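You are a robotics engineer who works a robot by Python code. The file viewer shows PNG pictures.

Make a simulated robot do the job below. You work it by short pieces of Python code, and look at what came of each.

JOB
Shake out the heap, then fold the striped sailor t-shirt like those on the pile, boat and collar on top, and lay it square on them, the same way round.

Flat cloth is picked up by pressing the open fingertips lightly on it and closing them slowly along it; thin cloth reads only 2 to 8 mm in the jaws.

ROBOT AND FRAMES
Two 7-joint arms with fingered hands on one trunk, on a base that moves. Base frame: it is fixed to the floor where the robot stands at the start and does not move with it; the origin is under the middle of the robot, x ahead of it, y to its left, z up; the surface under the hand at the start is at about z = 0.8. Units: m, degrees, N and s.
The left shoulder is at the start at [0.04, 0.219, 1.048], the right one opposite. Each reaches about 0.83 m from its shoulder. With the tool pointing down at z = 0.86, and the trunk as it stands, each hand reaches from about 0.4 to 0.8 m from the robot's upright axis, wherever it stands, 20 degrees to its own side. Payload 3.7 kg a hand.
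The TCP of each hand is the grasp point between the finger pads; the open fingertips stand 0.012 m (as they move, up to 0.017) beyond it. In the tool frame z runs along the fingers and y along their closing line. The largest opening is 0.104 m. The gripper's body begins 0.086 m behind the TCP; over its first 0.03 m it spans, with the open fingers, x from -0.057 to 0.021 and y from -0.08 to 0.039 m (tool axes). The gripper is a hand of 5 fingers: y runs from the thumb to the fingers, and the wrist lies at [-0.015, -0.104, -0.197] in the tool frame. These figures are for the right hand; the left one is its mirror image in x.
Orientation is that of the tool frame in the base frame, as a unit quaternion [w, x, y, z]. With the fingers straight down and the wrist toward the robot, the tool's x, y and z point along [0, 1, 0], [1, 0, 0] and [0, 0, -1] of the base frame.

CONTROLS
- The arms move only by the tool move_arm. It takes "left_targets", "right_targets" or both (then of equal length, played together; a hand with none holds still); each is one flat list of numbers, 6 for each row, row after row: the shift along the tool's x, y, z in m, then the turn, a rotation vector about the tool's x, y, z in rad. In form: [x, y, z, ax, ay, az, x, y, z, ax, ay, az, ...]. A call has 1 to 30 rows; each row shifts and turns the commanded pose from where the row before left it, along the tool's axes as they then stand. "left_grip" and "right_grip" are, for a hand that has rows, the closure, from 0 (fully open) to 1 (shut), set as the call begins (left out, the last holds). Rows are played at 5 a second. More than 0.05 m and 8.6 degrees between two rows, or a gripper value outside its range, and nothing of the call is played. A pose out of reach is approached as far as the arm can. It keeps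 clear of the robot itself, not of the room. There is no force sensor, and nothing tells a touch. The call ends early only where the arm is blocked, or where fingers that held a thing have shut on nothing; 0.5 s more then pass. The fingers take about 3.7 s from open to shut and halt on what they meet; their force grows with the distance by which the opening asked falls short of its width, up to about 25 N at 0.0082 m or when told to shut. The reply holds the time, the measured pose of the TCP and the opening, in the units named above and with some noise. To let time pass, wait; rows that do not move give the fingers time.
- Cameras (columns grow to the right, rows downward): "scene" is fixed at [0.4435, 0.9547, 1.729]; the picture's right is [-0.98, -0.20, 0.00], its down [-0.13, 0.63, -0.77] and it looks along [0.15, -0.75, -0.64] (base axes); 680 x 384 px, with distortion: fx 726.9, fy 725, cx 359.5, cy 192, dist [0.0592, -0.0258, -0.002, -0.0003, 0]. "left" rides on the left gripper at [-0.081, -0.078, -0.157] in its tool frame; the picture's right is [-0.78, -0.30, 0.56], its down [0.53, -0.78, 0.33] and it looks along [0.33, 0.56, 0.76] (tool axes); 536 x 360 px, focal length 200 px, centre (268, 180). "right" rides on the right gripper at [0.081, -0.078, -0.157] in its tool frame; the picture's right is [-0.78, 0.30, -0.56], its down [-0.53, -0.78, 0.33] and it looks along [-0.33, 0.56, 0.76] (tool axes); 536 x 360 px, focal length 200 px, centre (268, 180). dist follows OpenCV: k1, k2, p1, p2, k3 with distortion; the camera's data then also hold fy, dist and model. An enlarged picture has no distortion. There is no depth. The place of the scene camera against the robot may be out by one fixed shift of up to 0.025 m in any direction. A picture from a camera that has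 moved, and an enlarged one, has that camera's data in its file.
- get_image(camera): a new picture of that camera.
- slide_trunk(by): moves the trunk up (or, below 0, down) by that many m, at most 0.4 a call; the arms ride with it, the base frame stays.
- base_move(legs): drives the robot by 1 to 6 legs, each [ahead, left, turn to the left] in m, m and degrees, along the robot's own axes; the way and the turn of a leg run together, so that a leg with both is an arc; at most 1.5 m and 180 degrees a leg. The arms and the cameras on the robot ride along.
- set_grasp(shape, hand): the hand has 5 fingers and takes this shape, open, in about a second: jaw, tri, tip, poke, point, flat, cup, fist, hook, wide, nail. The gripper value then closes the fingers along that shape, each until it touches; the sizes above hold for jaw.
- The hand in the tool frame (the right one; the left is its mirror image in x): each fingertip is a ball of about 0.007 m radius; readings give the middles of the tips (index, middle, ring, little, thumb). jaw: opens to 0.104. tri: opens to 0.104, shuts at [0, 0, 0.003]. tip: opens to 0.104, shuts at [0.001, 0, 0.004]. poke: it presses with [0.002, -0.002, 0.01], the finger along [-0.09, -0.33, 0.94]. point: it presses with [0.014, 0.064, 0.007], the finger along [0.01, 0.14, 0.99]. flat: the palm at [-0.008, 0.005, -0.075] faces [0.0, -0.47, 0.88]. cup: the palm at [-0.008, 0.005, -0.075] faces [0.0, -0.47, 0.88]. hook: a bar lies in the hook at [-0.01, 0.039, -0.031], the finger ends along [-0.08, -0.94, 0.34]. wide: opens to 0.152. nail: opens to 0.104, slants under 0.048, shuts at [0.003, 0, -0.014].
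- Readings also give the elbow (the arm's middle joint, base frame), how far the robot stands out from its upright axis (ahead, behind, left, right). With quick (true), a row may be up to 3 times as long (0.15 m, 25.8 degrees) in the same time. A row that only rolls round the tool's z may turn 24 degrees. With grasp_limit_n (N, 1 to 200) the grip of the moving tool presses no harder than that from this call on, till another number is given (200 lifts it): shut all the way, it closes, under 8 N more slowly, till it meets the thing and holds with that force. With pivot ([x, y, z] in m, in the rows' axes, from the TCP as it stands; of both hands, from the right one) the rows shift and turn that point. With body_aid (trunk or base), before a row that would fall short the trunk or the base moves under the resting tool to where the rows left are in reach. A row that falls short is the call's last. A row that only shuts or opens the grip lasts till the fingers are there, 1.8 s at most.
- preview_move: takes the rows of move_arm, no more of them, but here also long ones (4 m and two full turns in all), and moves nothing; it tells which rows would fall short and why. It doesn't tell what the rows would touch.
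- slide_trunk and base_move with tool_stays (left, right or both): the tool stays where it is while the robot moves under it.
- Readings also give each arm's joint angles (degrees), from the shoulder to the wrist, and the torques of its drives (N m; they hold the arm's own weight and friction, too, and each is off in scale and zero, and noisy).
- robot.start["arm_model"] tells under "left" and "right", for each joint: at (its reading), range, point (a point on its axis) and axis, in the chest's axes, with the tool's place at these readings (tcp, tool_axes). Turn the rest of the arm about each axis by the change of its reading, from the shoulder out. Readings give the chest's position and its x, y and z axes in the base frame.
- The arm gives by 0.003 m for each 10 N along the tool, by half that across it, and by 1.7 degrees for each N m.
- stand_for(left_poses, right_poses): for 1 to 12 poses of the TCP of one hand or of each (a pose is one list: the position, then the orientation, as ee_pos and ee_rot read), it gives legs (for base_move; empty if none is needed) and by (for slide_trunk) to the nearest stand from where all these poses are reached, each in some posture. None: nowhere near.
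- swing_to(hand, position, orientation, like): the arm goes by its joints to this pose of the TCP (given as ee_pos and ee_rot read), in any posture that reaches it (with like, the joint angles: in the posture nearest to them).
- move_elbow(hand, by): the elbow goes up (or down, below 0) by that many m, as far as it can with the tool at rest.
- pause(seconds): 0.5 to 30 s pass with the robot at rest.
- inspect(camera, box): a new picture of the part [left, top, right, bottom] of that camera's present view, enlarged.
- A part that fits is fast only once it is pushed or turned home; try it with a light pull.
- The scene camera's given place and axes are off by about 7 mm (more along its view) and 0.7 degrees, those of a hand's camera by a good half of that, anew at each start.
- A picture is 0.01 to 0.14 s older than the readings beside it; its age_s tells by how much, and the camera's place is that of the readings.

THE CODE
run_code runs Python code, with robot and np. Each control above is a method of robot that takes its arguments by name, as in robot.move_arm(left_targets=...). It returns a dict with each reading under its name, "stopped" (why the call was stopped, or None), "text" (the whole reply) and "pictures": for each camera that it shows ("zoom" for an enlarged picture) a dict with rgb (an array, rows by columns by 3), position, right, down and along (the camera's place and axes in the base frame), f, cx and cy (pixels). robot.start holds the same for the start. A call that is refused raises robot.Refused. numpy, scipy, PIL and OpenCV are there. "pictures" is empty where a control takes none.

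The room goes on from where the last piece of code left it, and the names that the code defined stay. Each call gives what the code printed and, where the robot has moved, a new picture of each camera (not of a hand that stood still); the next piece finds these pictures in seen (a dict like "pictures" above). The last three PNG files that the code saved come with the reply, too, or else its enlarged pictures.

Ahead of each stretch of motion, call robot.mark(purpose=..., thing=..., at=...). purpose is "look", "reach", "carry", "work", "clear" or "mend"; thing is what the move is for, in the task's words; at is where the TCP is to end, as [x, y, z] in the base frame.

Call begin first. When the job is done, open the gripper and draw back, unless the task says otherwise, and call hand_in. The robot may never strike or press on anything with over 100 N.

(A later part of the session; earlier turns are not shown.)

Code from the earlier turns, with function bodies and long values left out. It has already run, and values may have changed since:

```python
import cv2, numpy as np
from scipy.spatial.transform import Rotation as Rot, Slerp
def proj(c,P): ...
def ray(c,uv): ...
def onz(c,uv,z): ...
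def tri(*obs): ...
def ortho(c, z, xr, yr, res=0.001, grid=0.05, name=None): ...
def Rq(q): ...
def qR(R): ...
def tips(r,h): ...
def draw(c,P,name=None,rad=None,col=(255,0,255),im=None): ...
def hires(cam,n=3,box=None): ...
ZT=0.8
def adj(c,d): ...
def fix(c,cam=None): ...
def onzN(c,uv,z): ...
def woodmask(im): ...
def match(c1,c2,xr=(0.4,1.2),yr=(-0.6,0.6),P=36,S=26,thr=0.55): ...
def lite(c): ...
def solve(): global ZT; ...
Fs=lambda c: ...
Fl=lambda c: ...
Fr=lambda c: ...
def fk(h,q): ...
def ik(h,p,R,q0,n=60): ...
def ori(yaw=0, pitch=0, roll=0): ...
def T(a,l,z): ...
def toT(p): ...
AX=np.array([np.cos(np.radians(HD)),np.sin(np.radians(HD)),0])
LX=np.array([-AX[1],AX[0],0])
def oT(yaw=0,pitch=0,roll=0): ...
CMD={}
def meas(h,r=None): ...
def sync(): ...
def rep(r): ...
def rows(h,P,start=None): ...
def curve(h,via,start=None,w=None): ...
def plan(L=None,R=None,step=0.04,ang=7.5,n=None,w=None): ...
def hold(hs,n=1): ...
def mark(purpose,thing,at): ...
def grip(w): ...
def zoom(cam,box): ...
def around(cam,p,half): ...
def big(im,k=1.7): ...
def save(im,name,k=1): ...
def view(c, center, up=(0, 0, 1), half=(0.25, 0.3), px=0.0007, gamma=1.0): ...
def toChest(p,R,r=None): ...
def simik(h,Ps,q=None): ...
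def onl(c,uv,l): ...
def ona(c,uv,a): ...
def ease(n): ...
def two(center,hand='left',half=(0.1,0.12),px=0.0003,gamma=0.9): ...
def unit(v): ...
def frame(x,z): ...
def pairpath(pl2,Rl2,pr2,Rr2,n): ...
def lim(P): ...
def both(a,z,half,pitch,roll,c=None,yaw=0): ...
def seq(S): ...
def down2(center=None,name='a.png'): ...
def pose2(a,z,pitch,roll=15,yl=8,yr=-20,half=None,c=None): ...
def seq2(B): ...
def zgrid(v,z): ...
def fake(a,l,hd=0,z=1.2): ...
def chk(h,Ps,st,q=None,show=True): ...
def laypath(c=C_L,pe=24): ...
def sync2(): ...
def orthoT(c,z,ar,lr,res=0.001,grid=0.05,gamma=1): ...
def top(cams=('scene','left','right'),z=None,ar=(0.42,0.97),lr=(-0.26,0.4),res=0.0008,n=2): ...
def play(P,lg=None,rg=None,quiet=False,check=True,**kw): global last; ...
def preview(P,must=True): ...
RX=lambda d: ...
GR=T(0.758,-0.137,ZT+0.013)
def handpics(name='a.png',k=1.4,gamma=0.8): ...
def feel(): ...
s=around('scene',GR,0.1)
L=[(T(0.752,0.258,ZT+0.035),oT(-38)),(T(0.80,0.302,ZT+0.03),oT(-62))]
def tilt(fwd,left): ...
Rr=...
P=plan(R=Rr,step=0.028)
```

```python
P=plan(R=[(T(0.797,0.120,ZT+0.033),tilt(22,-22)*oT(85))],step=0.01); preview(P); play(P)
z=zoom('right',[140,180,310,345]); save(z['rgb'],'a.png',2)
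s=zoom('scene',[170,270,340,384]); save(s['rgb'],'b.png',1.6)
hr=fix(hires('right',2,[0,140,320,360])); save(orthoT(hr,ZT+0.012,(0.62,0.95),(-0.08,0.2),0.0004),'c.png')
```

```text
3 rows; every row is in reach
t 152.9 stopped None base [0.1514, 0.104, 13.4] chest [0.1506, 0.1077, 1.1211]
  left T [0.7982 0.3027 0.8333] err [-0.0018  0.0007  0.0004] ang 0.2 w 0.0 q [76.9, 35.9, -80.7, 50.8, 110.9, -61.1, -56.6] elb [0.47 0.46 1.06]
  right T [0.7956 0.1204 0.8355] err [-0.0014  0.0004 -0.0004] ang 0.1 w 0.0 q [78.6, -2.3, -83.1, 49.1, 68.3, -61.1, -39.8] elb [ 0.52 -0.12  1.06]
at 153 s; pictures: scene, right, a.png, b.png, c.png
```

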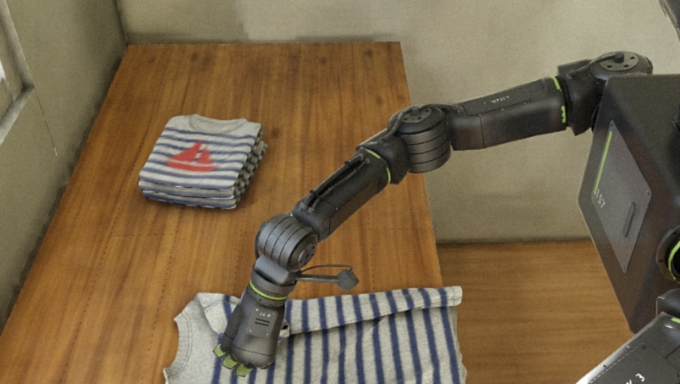

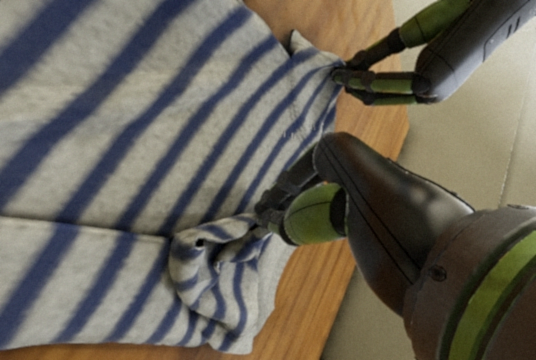

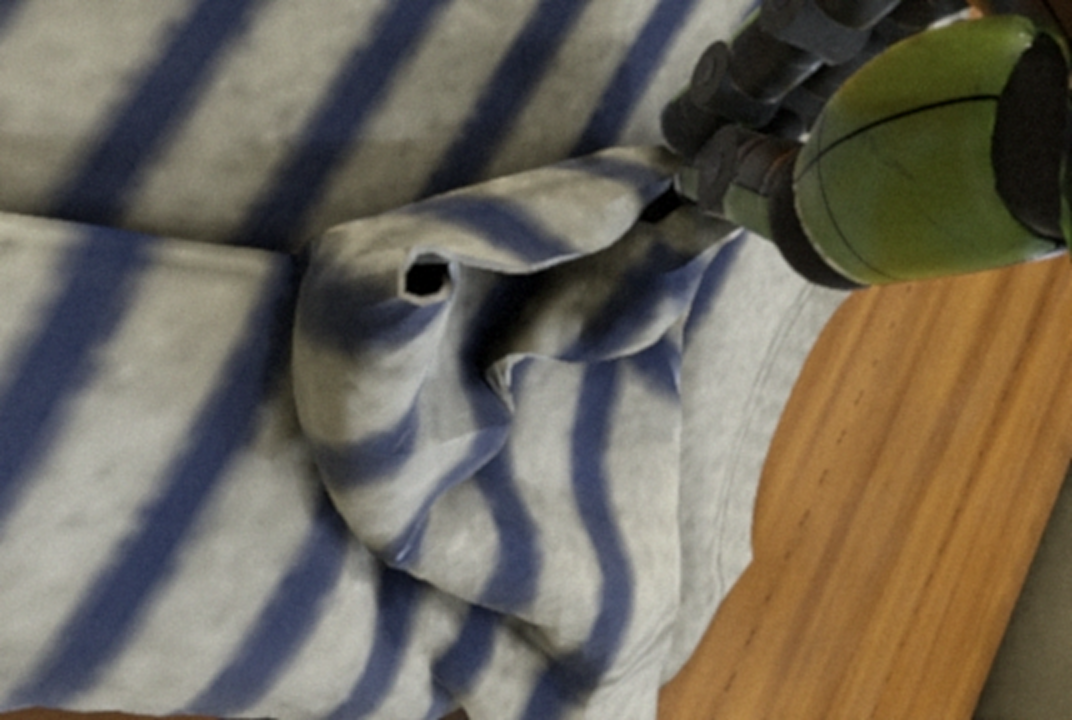

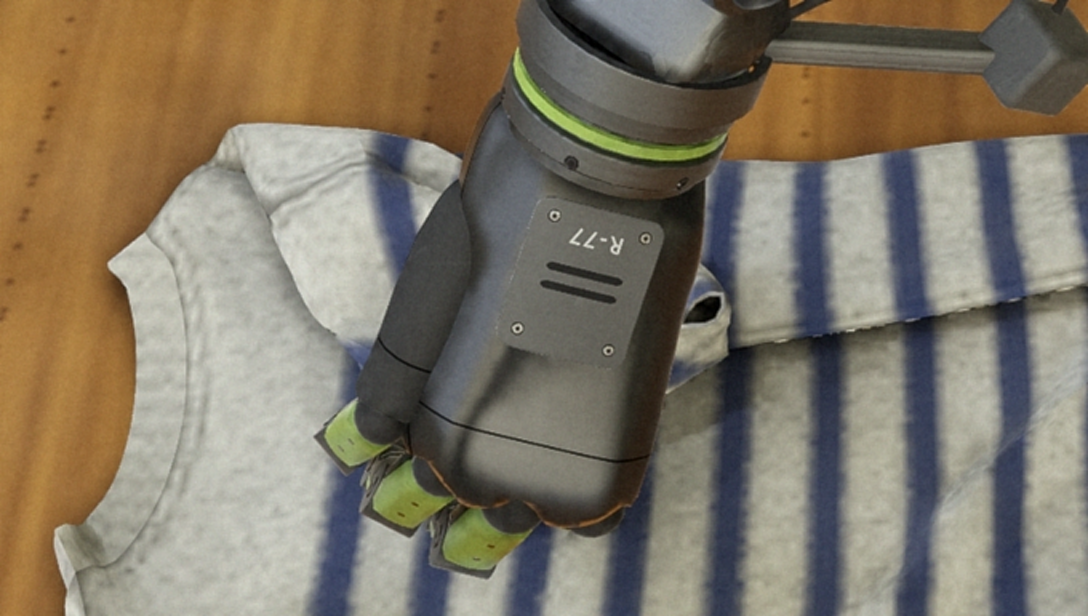

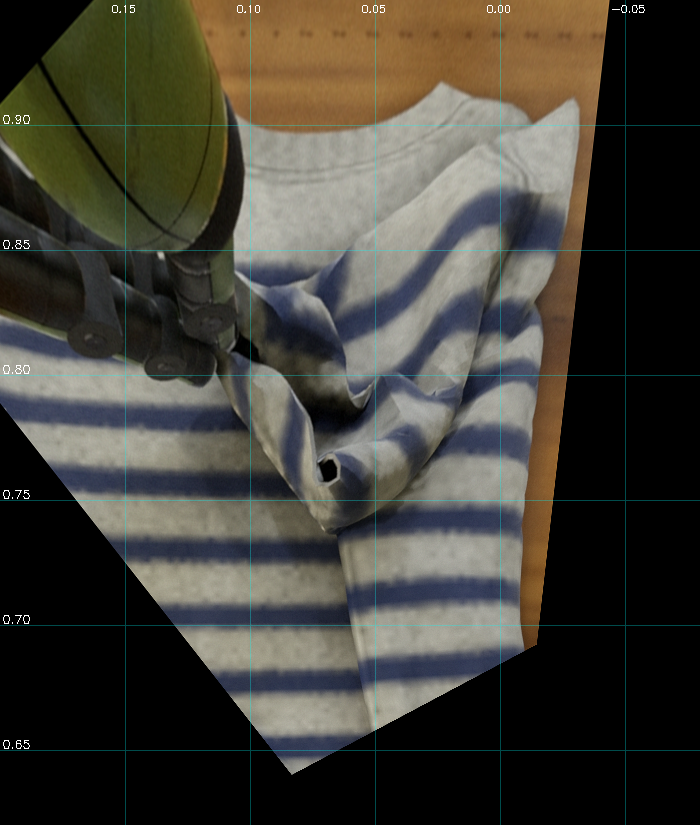

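```python
mark('clear','right sleeve of the striped sailor t-shirt',T(0.6,-0.08,ZT+0.16))
play(hold(['right'],1),rg=grip(0.03),quiet=True)
Rr=[(T(0.79,0.118,ZT+0.085),tilt(22,-18)*oT(83)),(T(0.70,0.0,ZT+0.15),tilt(10,-5)*oT(75)),(T(0.58,-0.10,ZT+0.16),oT(65))]
P=plan(R=Rr,step=0.04); preview(P); play(P); V=top()
```

```text
14 rows; every row is in reach
t 158.0 stopped None base [0.1514, 0.104, 13.4] chest [0.1501, 0.1065, 1.1211]
  left T [0.7982 0.3022 0.8334] err [-0.0018  0.0002  0.0005] ang 0.2 w 0.0 q [76.9, 35.8, -80.6, 50.5, 110.9, -61.2, -56.7] elb [0.47 0.46 1.06]
  right T [ 0.579  -0.0998  0.9626] err [-0.001   0.0002 -0.0003] ang 0.6 w 0.0314 q [74.1, 61.1, -62.5, 119.0, 95.7, -69.2, -10.1] elb [ 0.37 -0.42  1.08]
at 158 s; pictures: scene, right, top_scene.png, top_left.png, top_right.png
```

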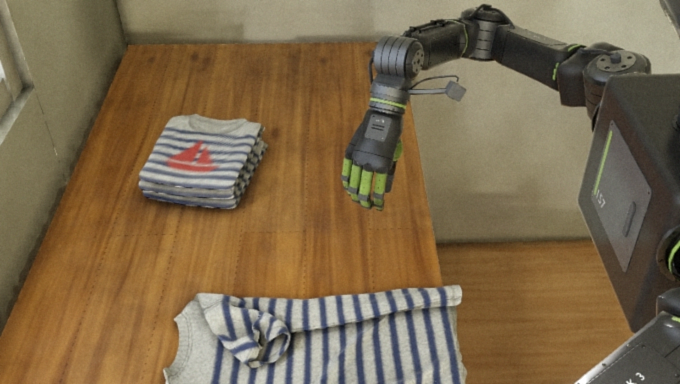

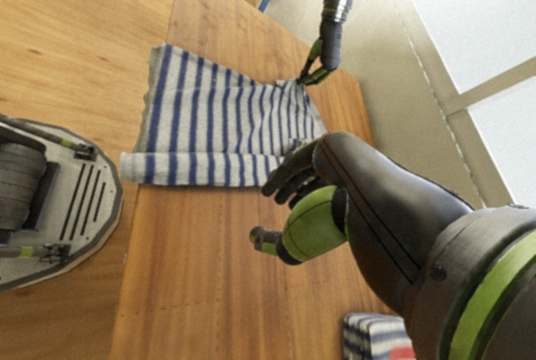

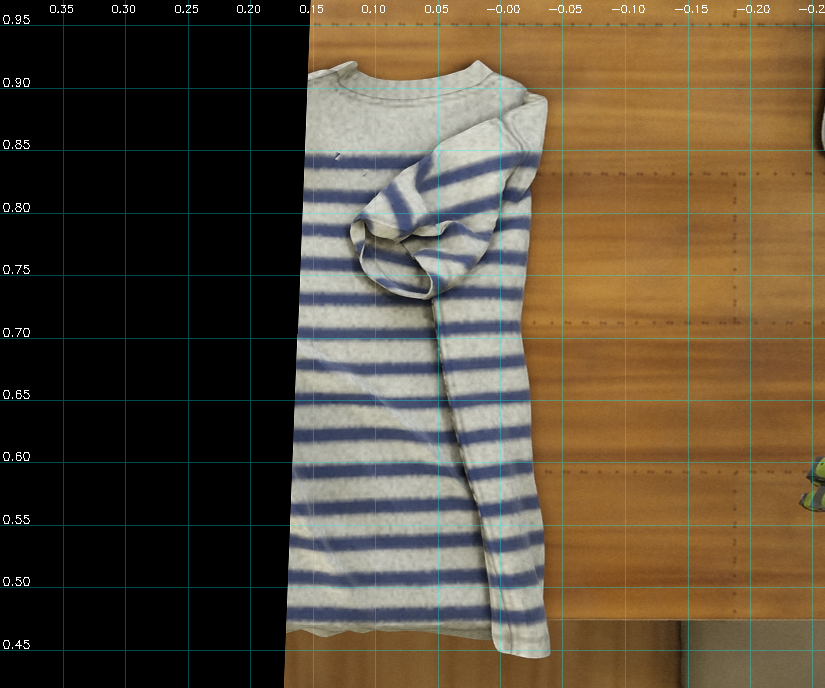

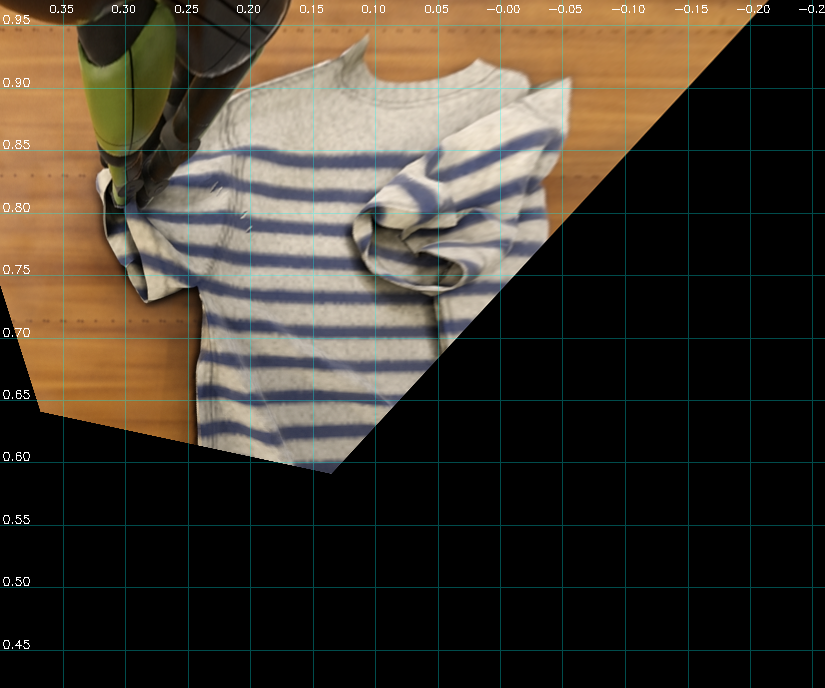

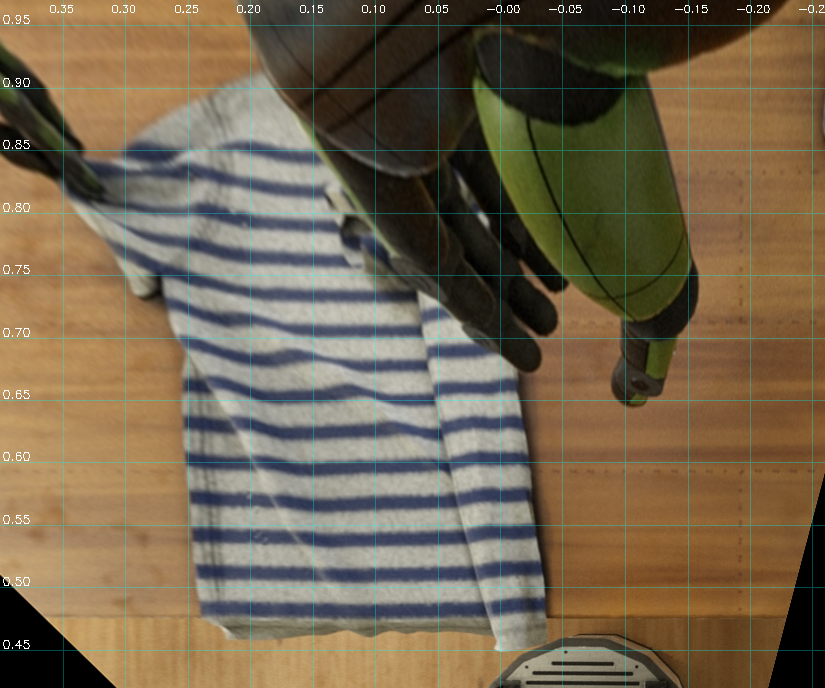

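```python
s=zoom('scene',[185,283,315,378]); save(s['rgb'],'a.png',1.7)
l=zoom('left',[255,0,420,120]); save(l['rgb'],'b.png',2)
```

```text
at 158 s; pictures: a.png, b.png
```

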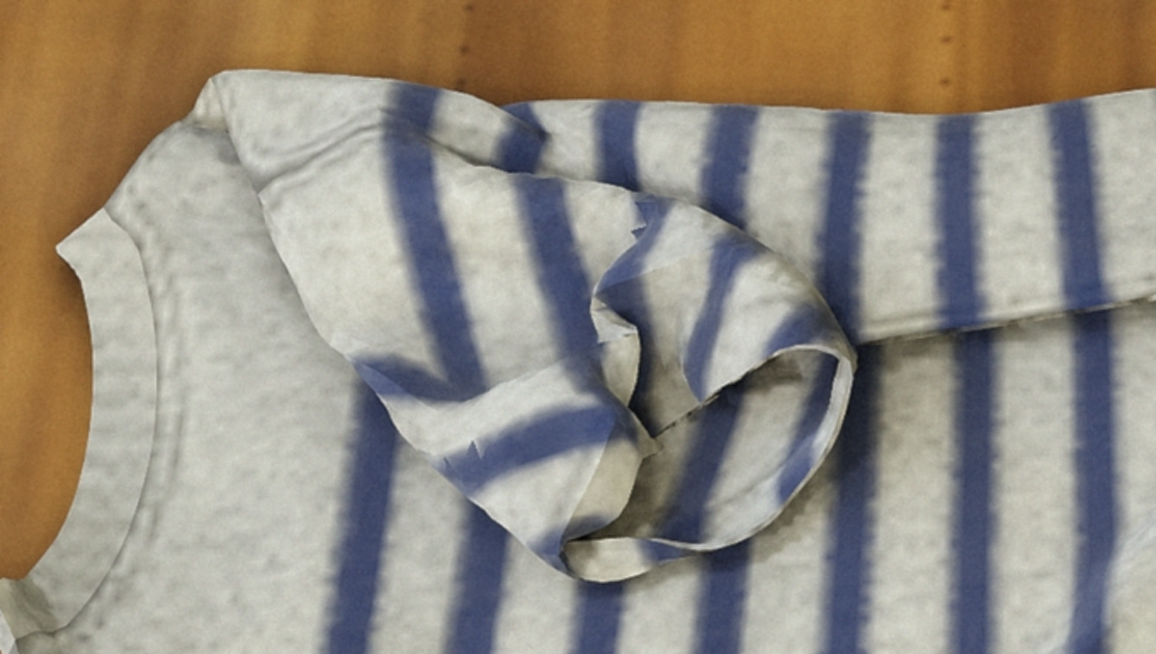

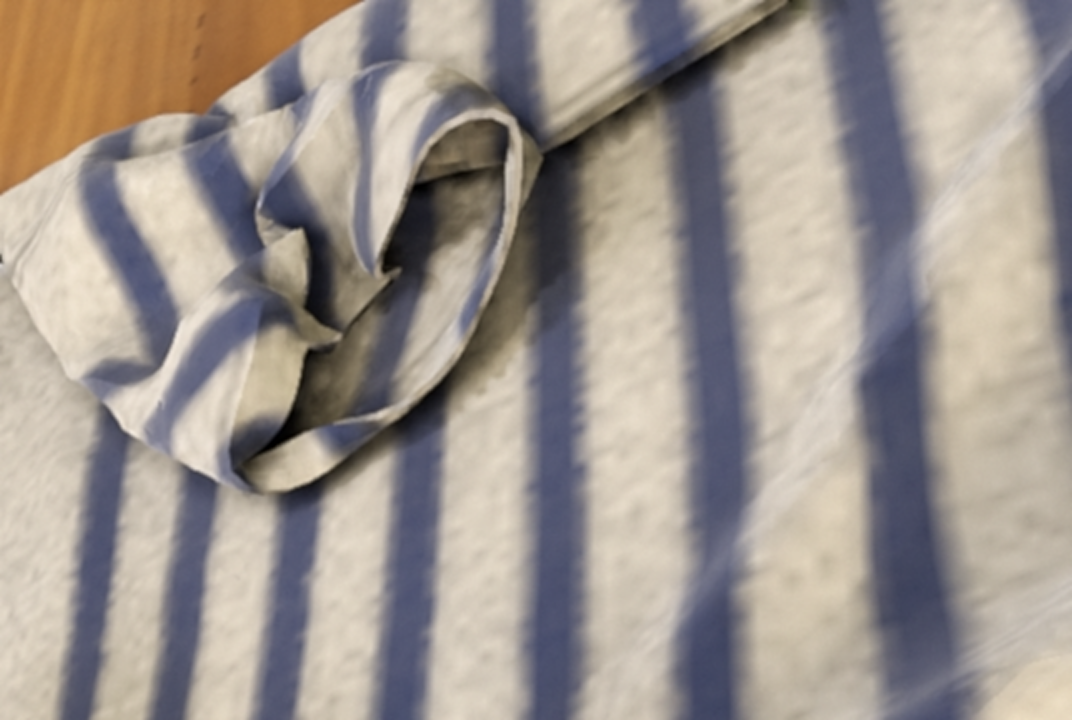

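```python
for nm,a,b in [('loop',(815,348),(485,113)),('tip1',(655,452),(338,340)),('tip2',(636,330),(303,230)),('tip3',(593,300),(257,215)),('corner',(565,545),(238,468)),('shoulder',(212,78),None),('armpit',(857,350),(541,152)),('tip4',(720,392),(398,270))]:
    if b: p,e=tri((s,np.array(a)/1.7),(l,np.array(b)/2)); print(nm,toT(p)-[0,0,ZT],e)
p,e=tri((V['scene'],proj(V['scene'],T(0.893,-0.035,ZT+0.005))[0]),(V['left'],proj(V['left'],T(0.908,-0.056,ZT+0.005))[0])); print('shoulder',toT(p)-[0,0,ZT],e)
s2=zoom('scene',[225,305,300,372]); save(s2['rgb'],'a.png',1.7)
```

```text
loop [0.7369 0.0795 0.0339] [0.0008, 0.0008]
tip1 [0.7747 0.0909 0.0129] [0.0001, 0.0001]
tip2 [0.7807 0.0618 0.0203] [0.0004, 0.0004]
tip3 [0.7904 0.0562 0.0248] [0.0001, 0.0001]
corner [0.7926 0.1222 0.0194] [0.001, 0.001]
armpit [0.7311 0.062  0.011 ] [0.001, 0.001]
tip4 [0.7624 0.0714 0.0085] [0.0011, 0.0011]
shoulder [ 0.8883 -0.0204  0.0213] [0.0006, 0.0006]
at 158 s; pictures: a.png
```

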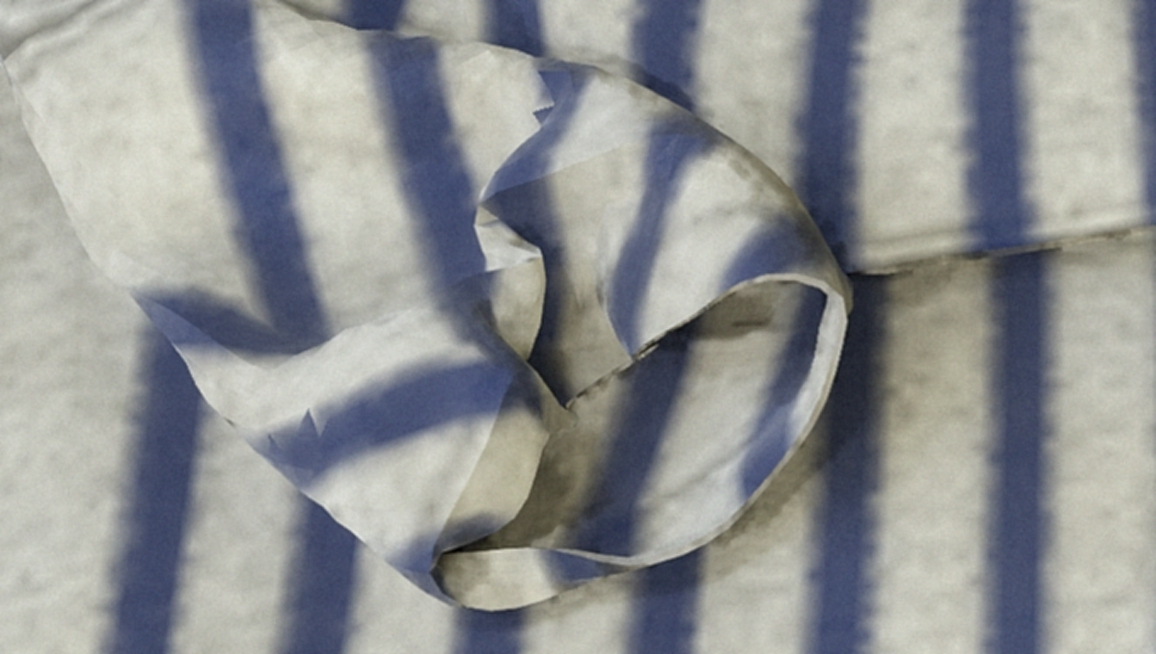

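```python
Rg=oT(10); G=T(0.739,0.075,ZT+0.031)
P=plan(R=[(T(0.70,0.04,ZT+0.11),oT(22)),(G+[0,0,0.035],Rg),(G,Rg)],step=0.035); preview(P)
mark('mend','rucked right sleeve of the striped sailor t-shirt',G)
play(P,rg=grip(0.032))
z=zoom('right',[170,140,340,310]); save(z['rgb'],'a.png',1.8)
l=zoom('left',[255,0,420,120]); save(l['rgb'],'b.png',2)
```

```text
14 rows; every row is in reach
t 161.5 stopped None base [0.1514, 0.104, 13.4] chest [0.1505, 0.1071, 1.1207]
  left T [0.7981 0.3028 0.8335] err [-0.0019  0.0008  0.0006] ang 0.2 w 0.0 q [76.9, 35.9, -80.7, 50.7, 110.9, -61.1, -56.6] elb [0.47 0.46 1.06]
  right T [0.7376 0.0757 0.8332] err [-0.0014  0.0007 -0.0007] ang 0.5 w 0.0307 q [71.4, 15.7, -80.6, 84.9, 39.8, -73.0, 60.9] elb [ 0.5  -0.22  1.02]
at 162 s; pictures: scene, right, a.png, b.png
```

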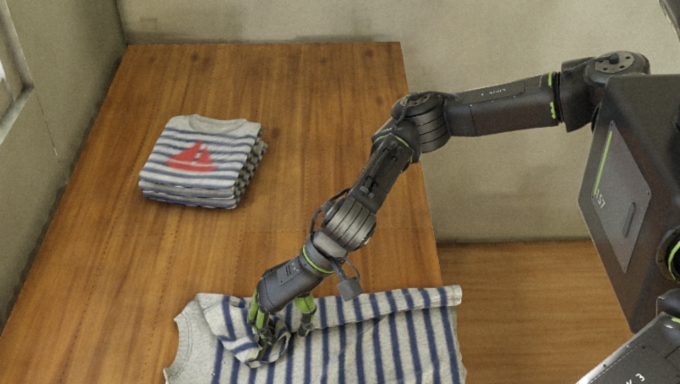

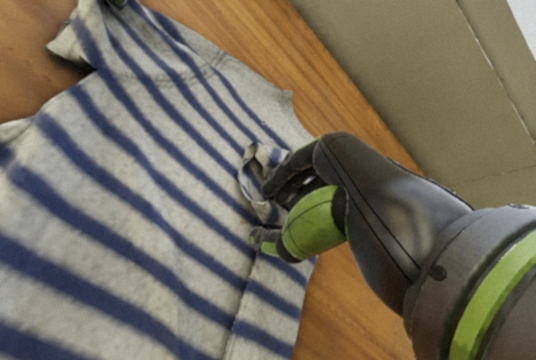

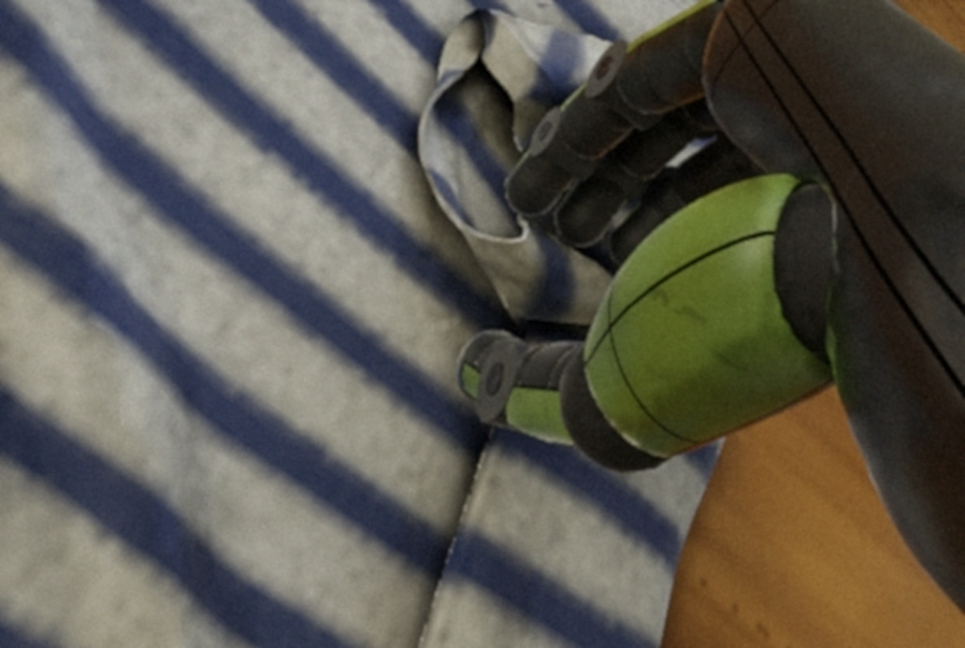

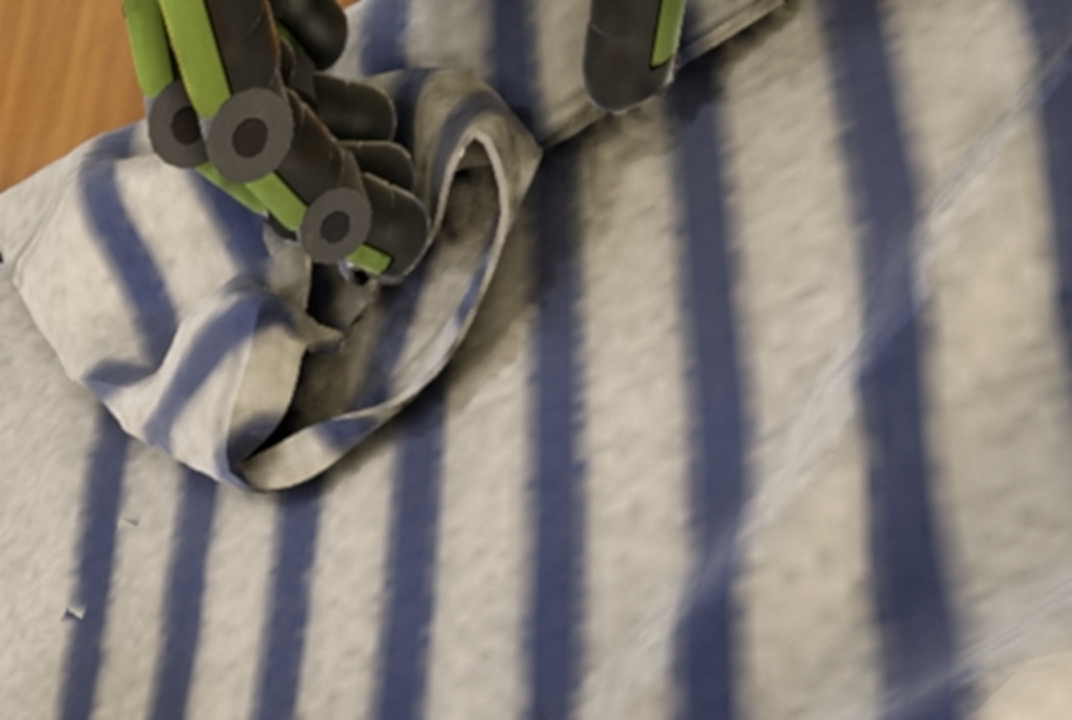

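```python
play({'right':[(T(0.738,0.076,ZT+0.030),Rg)]*7},rg=1,quiet=True)
P=plan(R=[(T(0.724,0.086,ZT+0.037),tilt(10,-8)*oT(20)),(T(0.708,0.094,ZT+0.030),tilt(22,-15)*oT(30))],step=0.008); preview(P)
play(P)
z=zoom('right',[170,140,340,310]); save(z['rgb'],'a.png',1.8)
l=zoom('left',[255,0,420,120]); save(l['rgb'],'b.png',2)
s=zoom('scene',[185,283,335,384]); save(s['rgb'],'c.png',1.7)
```

```text
6 rows; every row is in reach
t 165.0 stopped None base [0.1515, 0.104, 13.4] chest [0.1504, 0.1072, 1.1204]
  left T [0.7981 0.3027 0.8332] err [-0.0019  0.0007  0.0003] ang 0.2 w 0.0 q [76.9, 35.9, -80.7, 50.7, 110.9, -61.2, -56.6] elb [0.47 0.46 1.06]
  right T [0.706  0.0946 0.8324] err [-0.002   0.0006 -0.0005] ang 0.3 w 0.0 q [73.9, 14.0, -94.7, 98.1, 19.3, -76.1, 56.8] elb [ 0.51 -0.21  1.03]
at 165 s; pictures: scene, right, a.png, b.png, c.png
```

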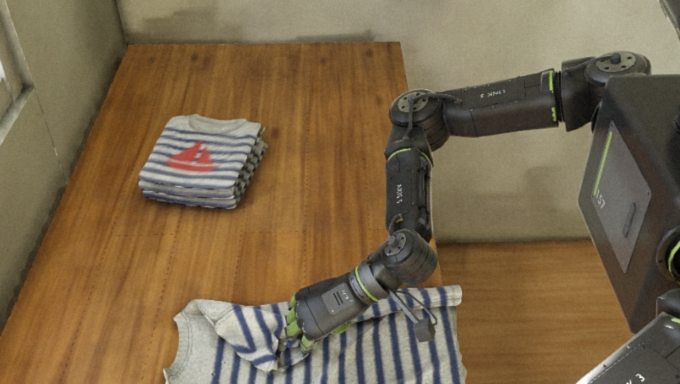

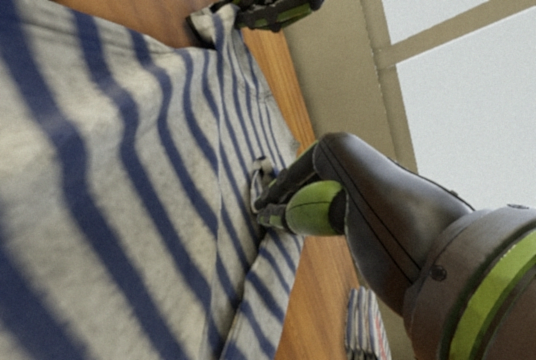

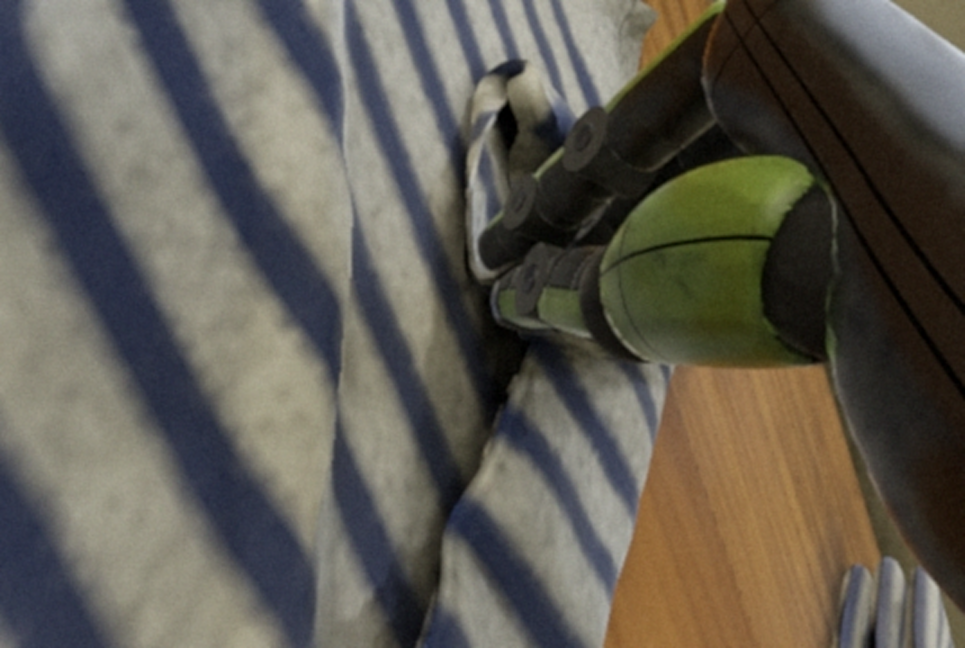

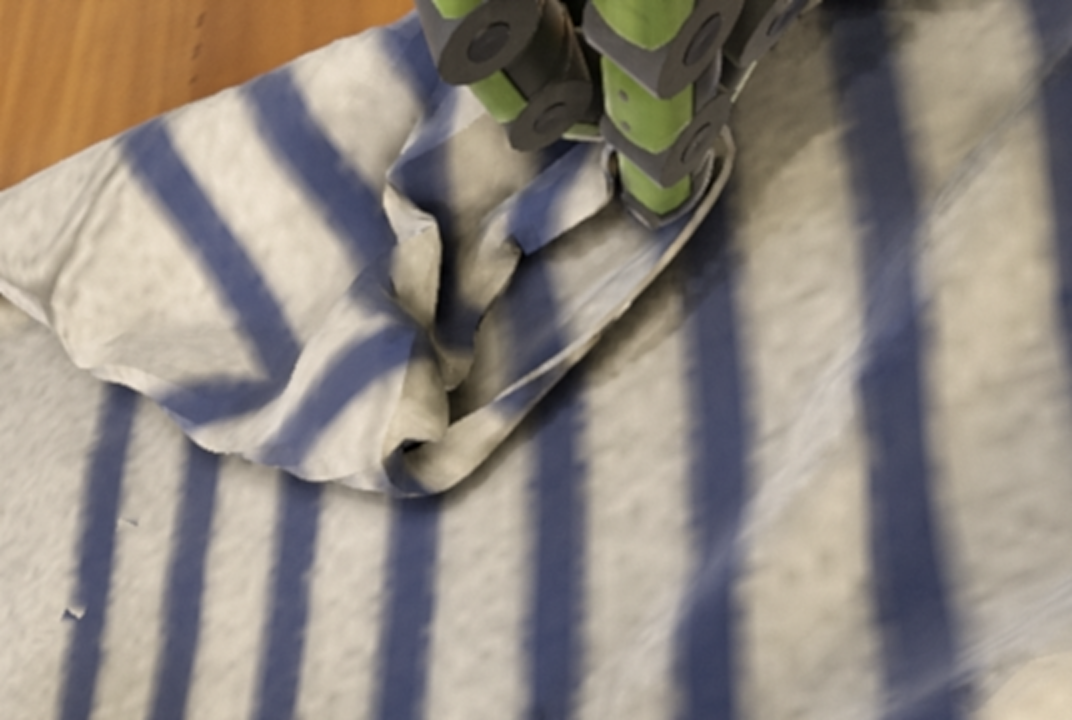

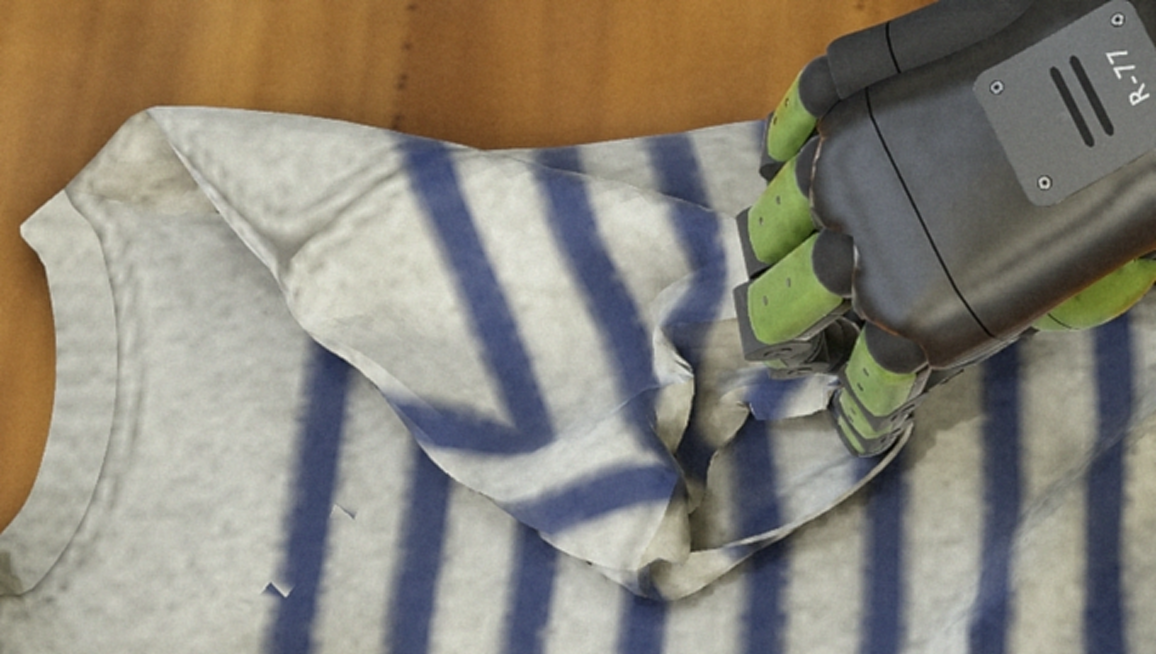

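```python
mark('clear','right sleeve of the striped sailor t-shirt',T(0.58,-0.10,ZT+0.16))
play({'right':[(T(0.710,0.088,ZT+0.029),tilt(22,-15)*oT(30))]},quiet=True)
play(hold(['right'],1),rg=grip(0.028),quiet=True)
Rr=[(T(0.70,0.085,ZT+0.075),tilt(20,-12)*oT(32)),(T(0.64,0.0,ZT+0.14),tilt(8,-5)*oT(50)),(T(0.56,-0.09,ZT+0.16),oT(65))]
P=plan(R=Rr,step=0.04); preview(P); play(P); V=top()
```

```text
11 rows; every row is in reach
t 170.6 stopped None base [0.1514, 0.104, 13.4] chest [0.1503, 0.1064, 1.1202]
  left T [0.798  0.3018 0.8334] err [-0.002  -0.0002  0.0005] ang 0.2 w 0.0 q [77.0, 35.8, -80.6, 50.6, 110.9, -61.2, -56.6] elb [0.47 0.46 1.06]
  right T [ 0.559  -0.0901  0.9629] err [-0.001  -0.0001 -0.    ] ang 0.3 w 0.0292 q [84.0, 64.0, -74.4, 123.7, 97.2, -63.2, -6.5] elb [ 0.36 -0.43  1.11]
at 171 s; pictures: scene, right, top_scene.png, top_left.png, top_right.png
```

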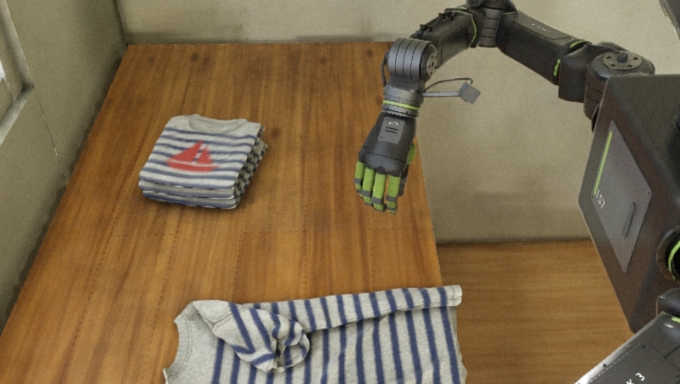

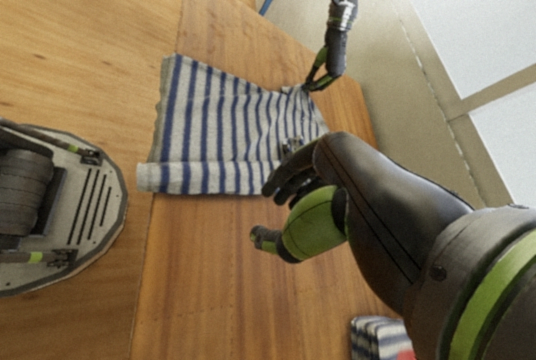

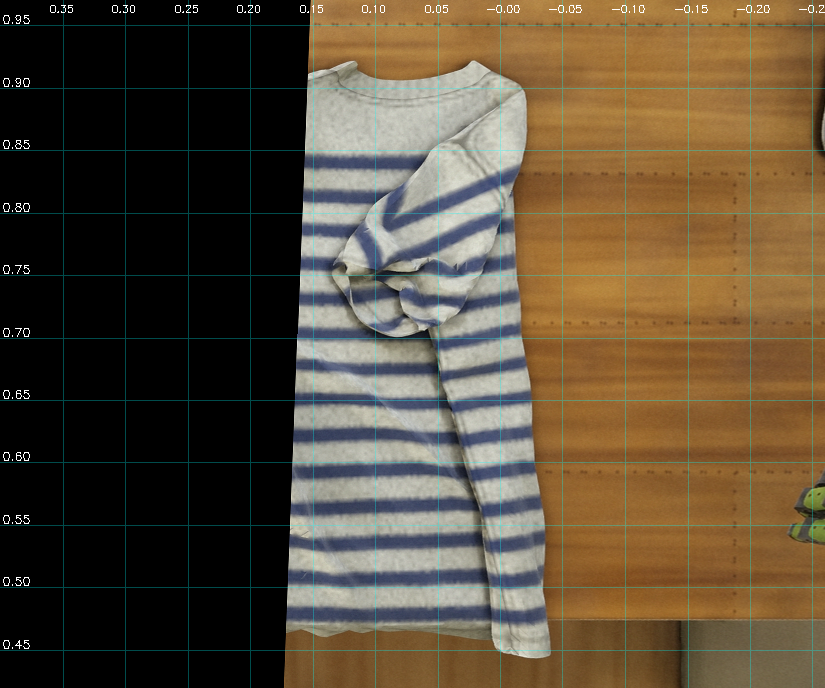

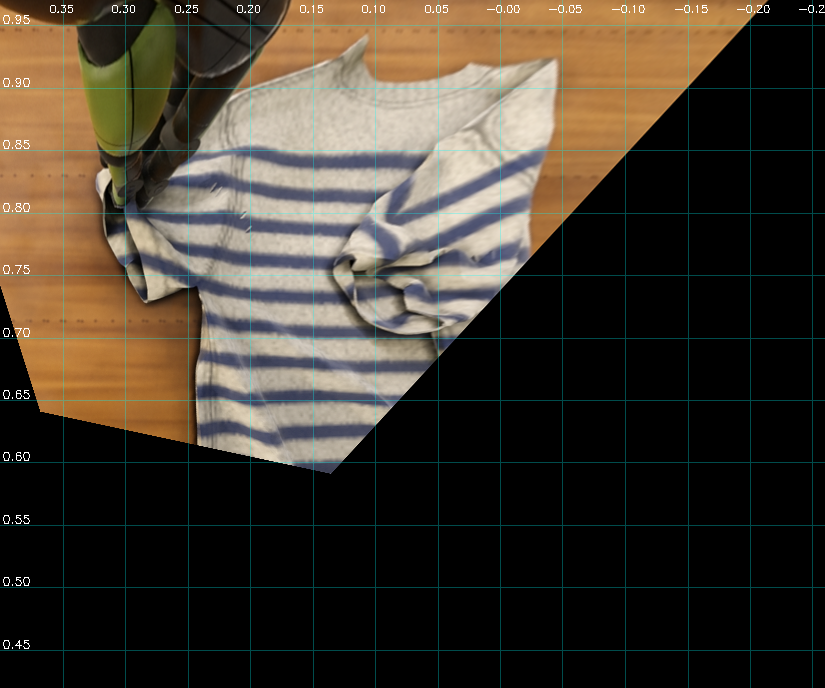

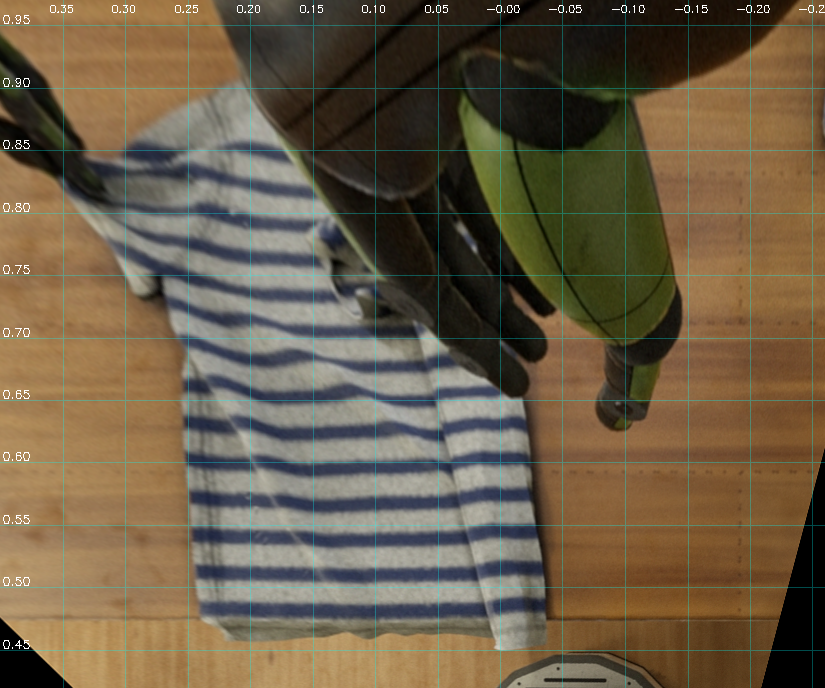

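```python
L=[(T(0.80,0.27,ZT+0.082),tilt(5,-3)*oT(-66)),(T(0.80,0.185,ZT+0.122),tilt(12,8)*oT(-74)),(T(0.798,0.10,ZT+0.095),tilt(18,20)*oT(-82)),(T(0.795,0.058,ZT+0.055),tilt(22,30)*oT(-88))]
P=plan(L=L,step=0.028); preview(P)
mark('work','fold the left sleeve of the striped sailor t-shirt',L[-1][0])
play(P); V=top(ar=(0.42,0.97),lr=(-0.1,0.32),res=0.0007)
```

```text
15 rows; every row is in reach
t 174.3 stopped None base [0.1514, 0.104, 13.4] chest [0.1505, 0.1058, 1.1209]
  left T [0.7936 0.0575 0.8584] err [-0.0014 -0.0005  0.0005] ang 0.2 w 0.0 q [89.9, 0.5, -101.6, 52.9, 83.5, -61.5, -38.9] elb [0.53 0.27 1.12]
  right T [ 0.5592 -0.0908  0.9625] err [-0.0008 -0.0008 -0.0004] ang 0.3 w 0.0292 q [83.9, 64.0, -74.5, 123.7, 97.1, -63.1, -6.6] elb [ 0.36 -0.43  1.11]
at 174 s; pictures: scene, left, top_scene.png, top_left.png, top_right.png
```

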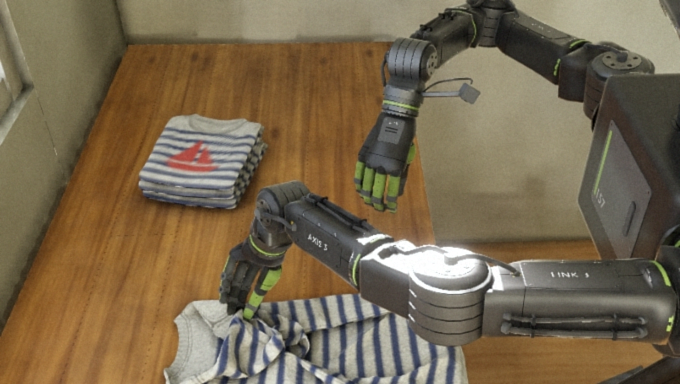

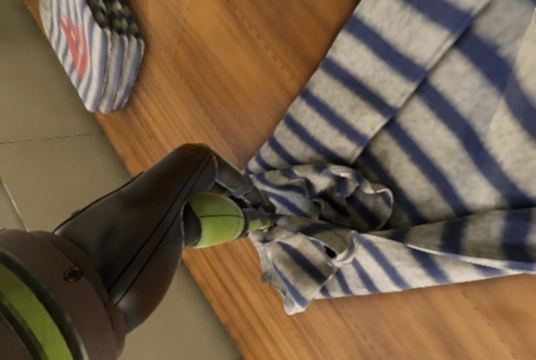

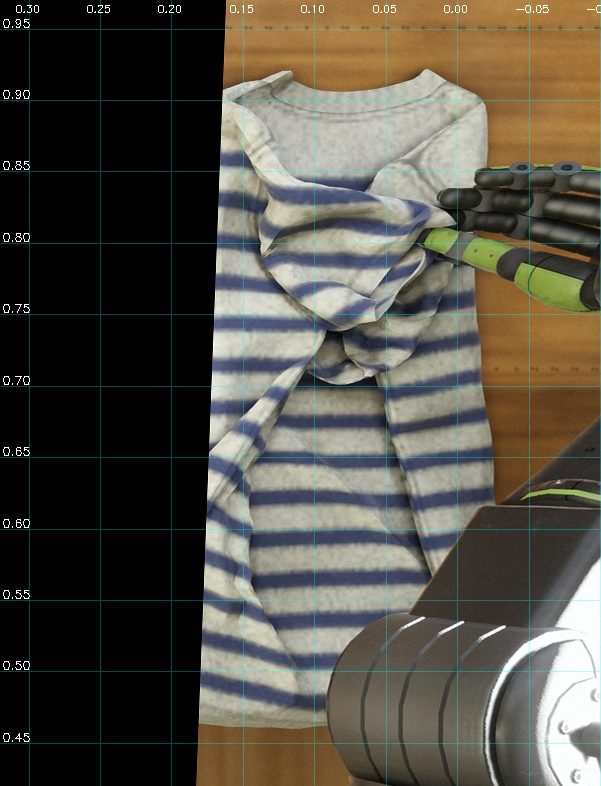

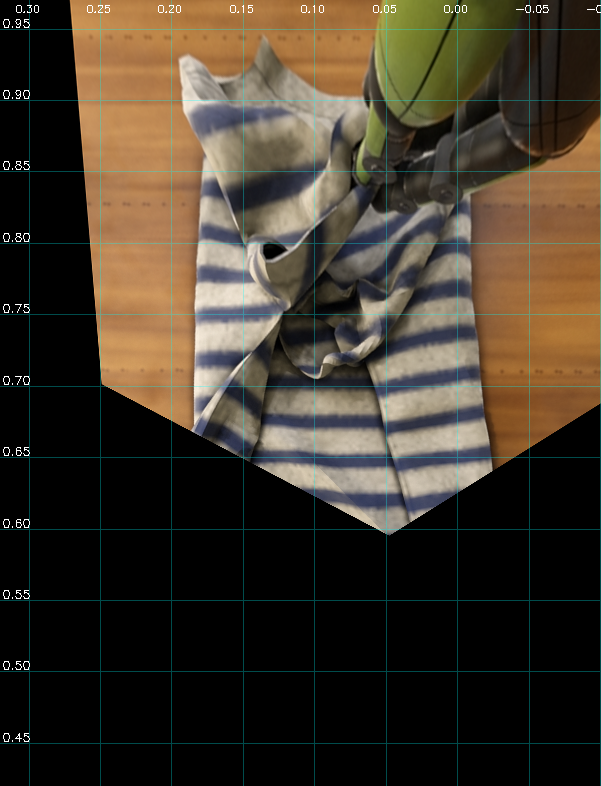

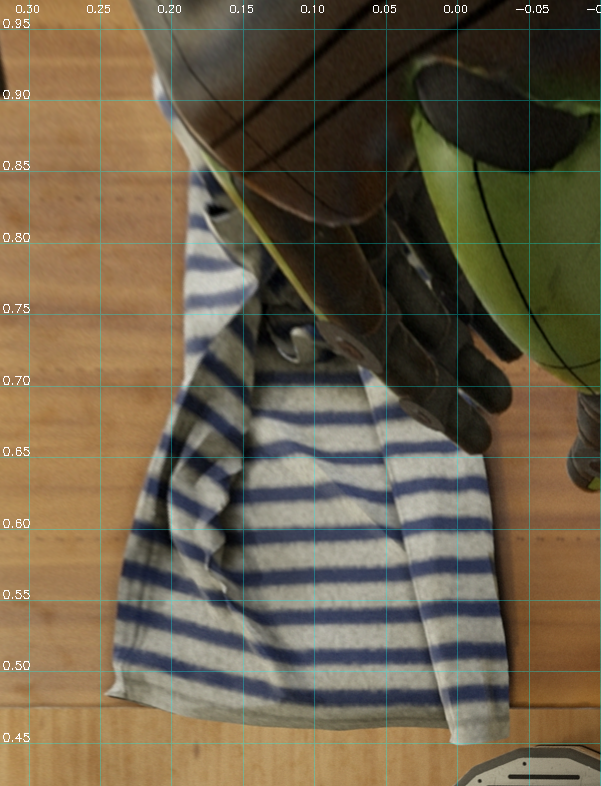

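```python
P=plan(L=[(T(0.787,0.050,ZT+0.042),tilt(24,34)*oT(-88))],step=0.01); preview(P); play(P,quiet=True)
mark('clear','left sleeve of the striped sailor t-shirt',T(0.56,0.27,ZT+0.15))
play(hold(['left'],1),lg=grip(0.03),quiet=True)
L=[(T(0.78,0.04,ZT+0.095),tilt(22,28)*oT(-86)),(T(0.69,0.15,ZT+0.15),tilt(10,10)*oT(-78)),(T(0.56,0.26,ZT+0.14),oT(-70))]
P=plan(L=L,step=0.04); preview(P); play(P); V=top(ar=(0.42,0.97),lr=(-0.1,0.32),res=0.0007)
```

```text
2 rows; every row is in reach
15 rows; every row is in reach
t 180.8 stopped None base [0.1515, 0.104, 13.4] chest [0.1496, 0.1063, 1.1207]
  left T [0.5577 0.2609 0.9431] err [-0.0023  0.0009  0.0002] ang 0.3 w 0.0318 q [87.5, 70.6, -83.0, 121.6, 104.5, -59.4, -21.8] elb [0.34 0.58 1.12]
  right T [ 0.5584 -0.0897  0.9627] err [-0.0016  0.0003 -0.0002] ang 0.4 w 0.0292 q [83.9, 64.0, -74.4, 123.8, 97.1, -63.1, -6.5] elb [ 0.36 -0.43  1.11]
at 181 s; pictures: scene, left, top_scene.png, top_left.png, top_right.png
```

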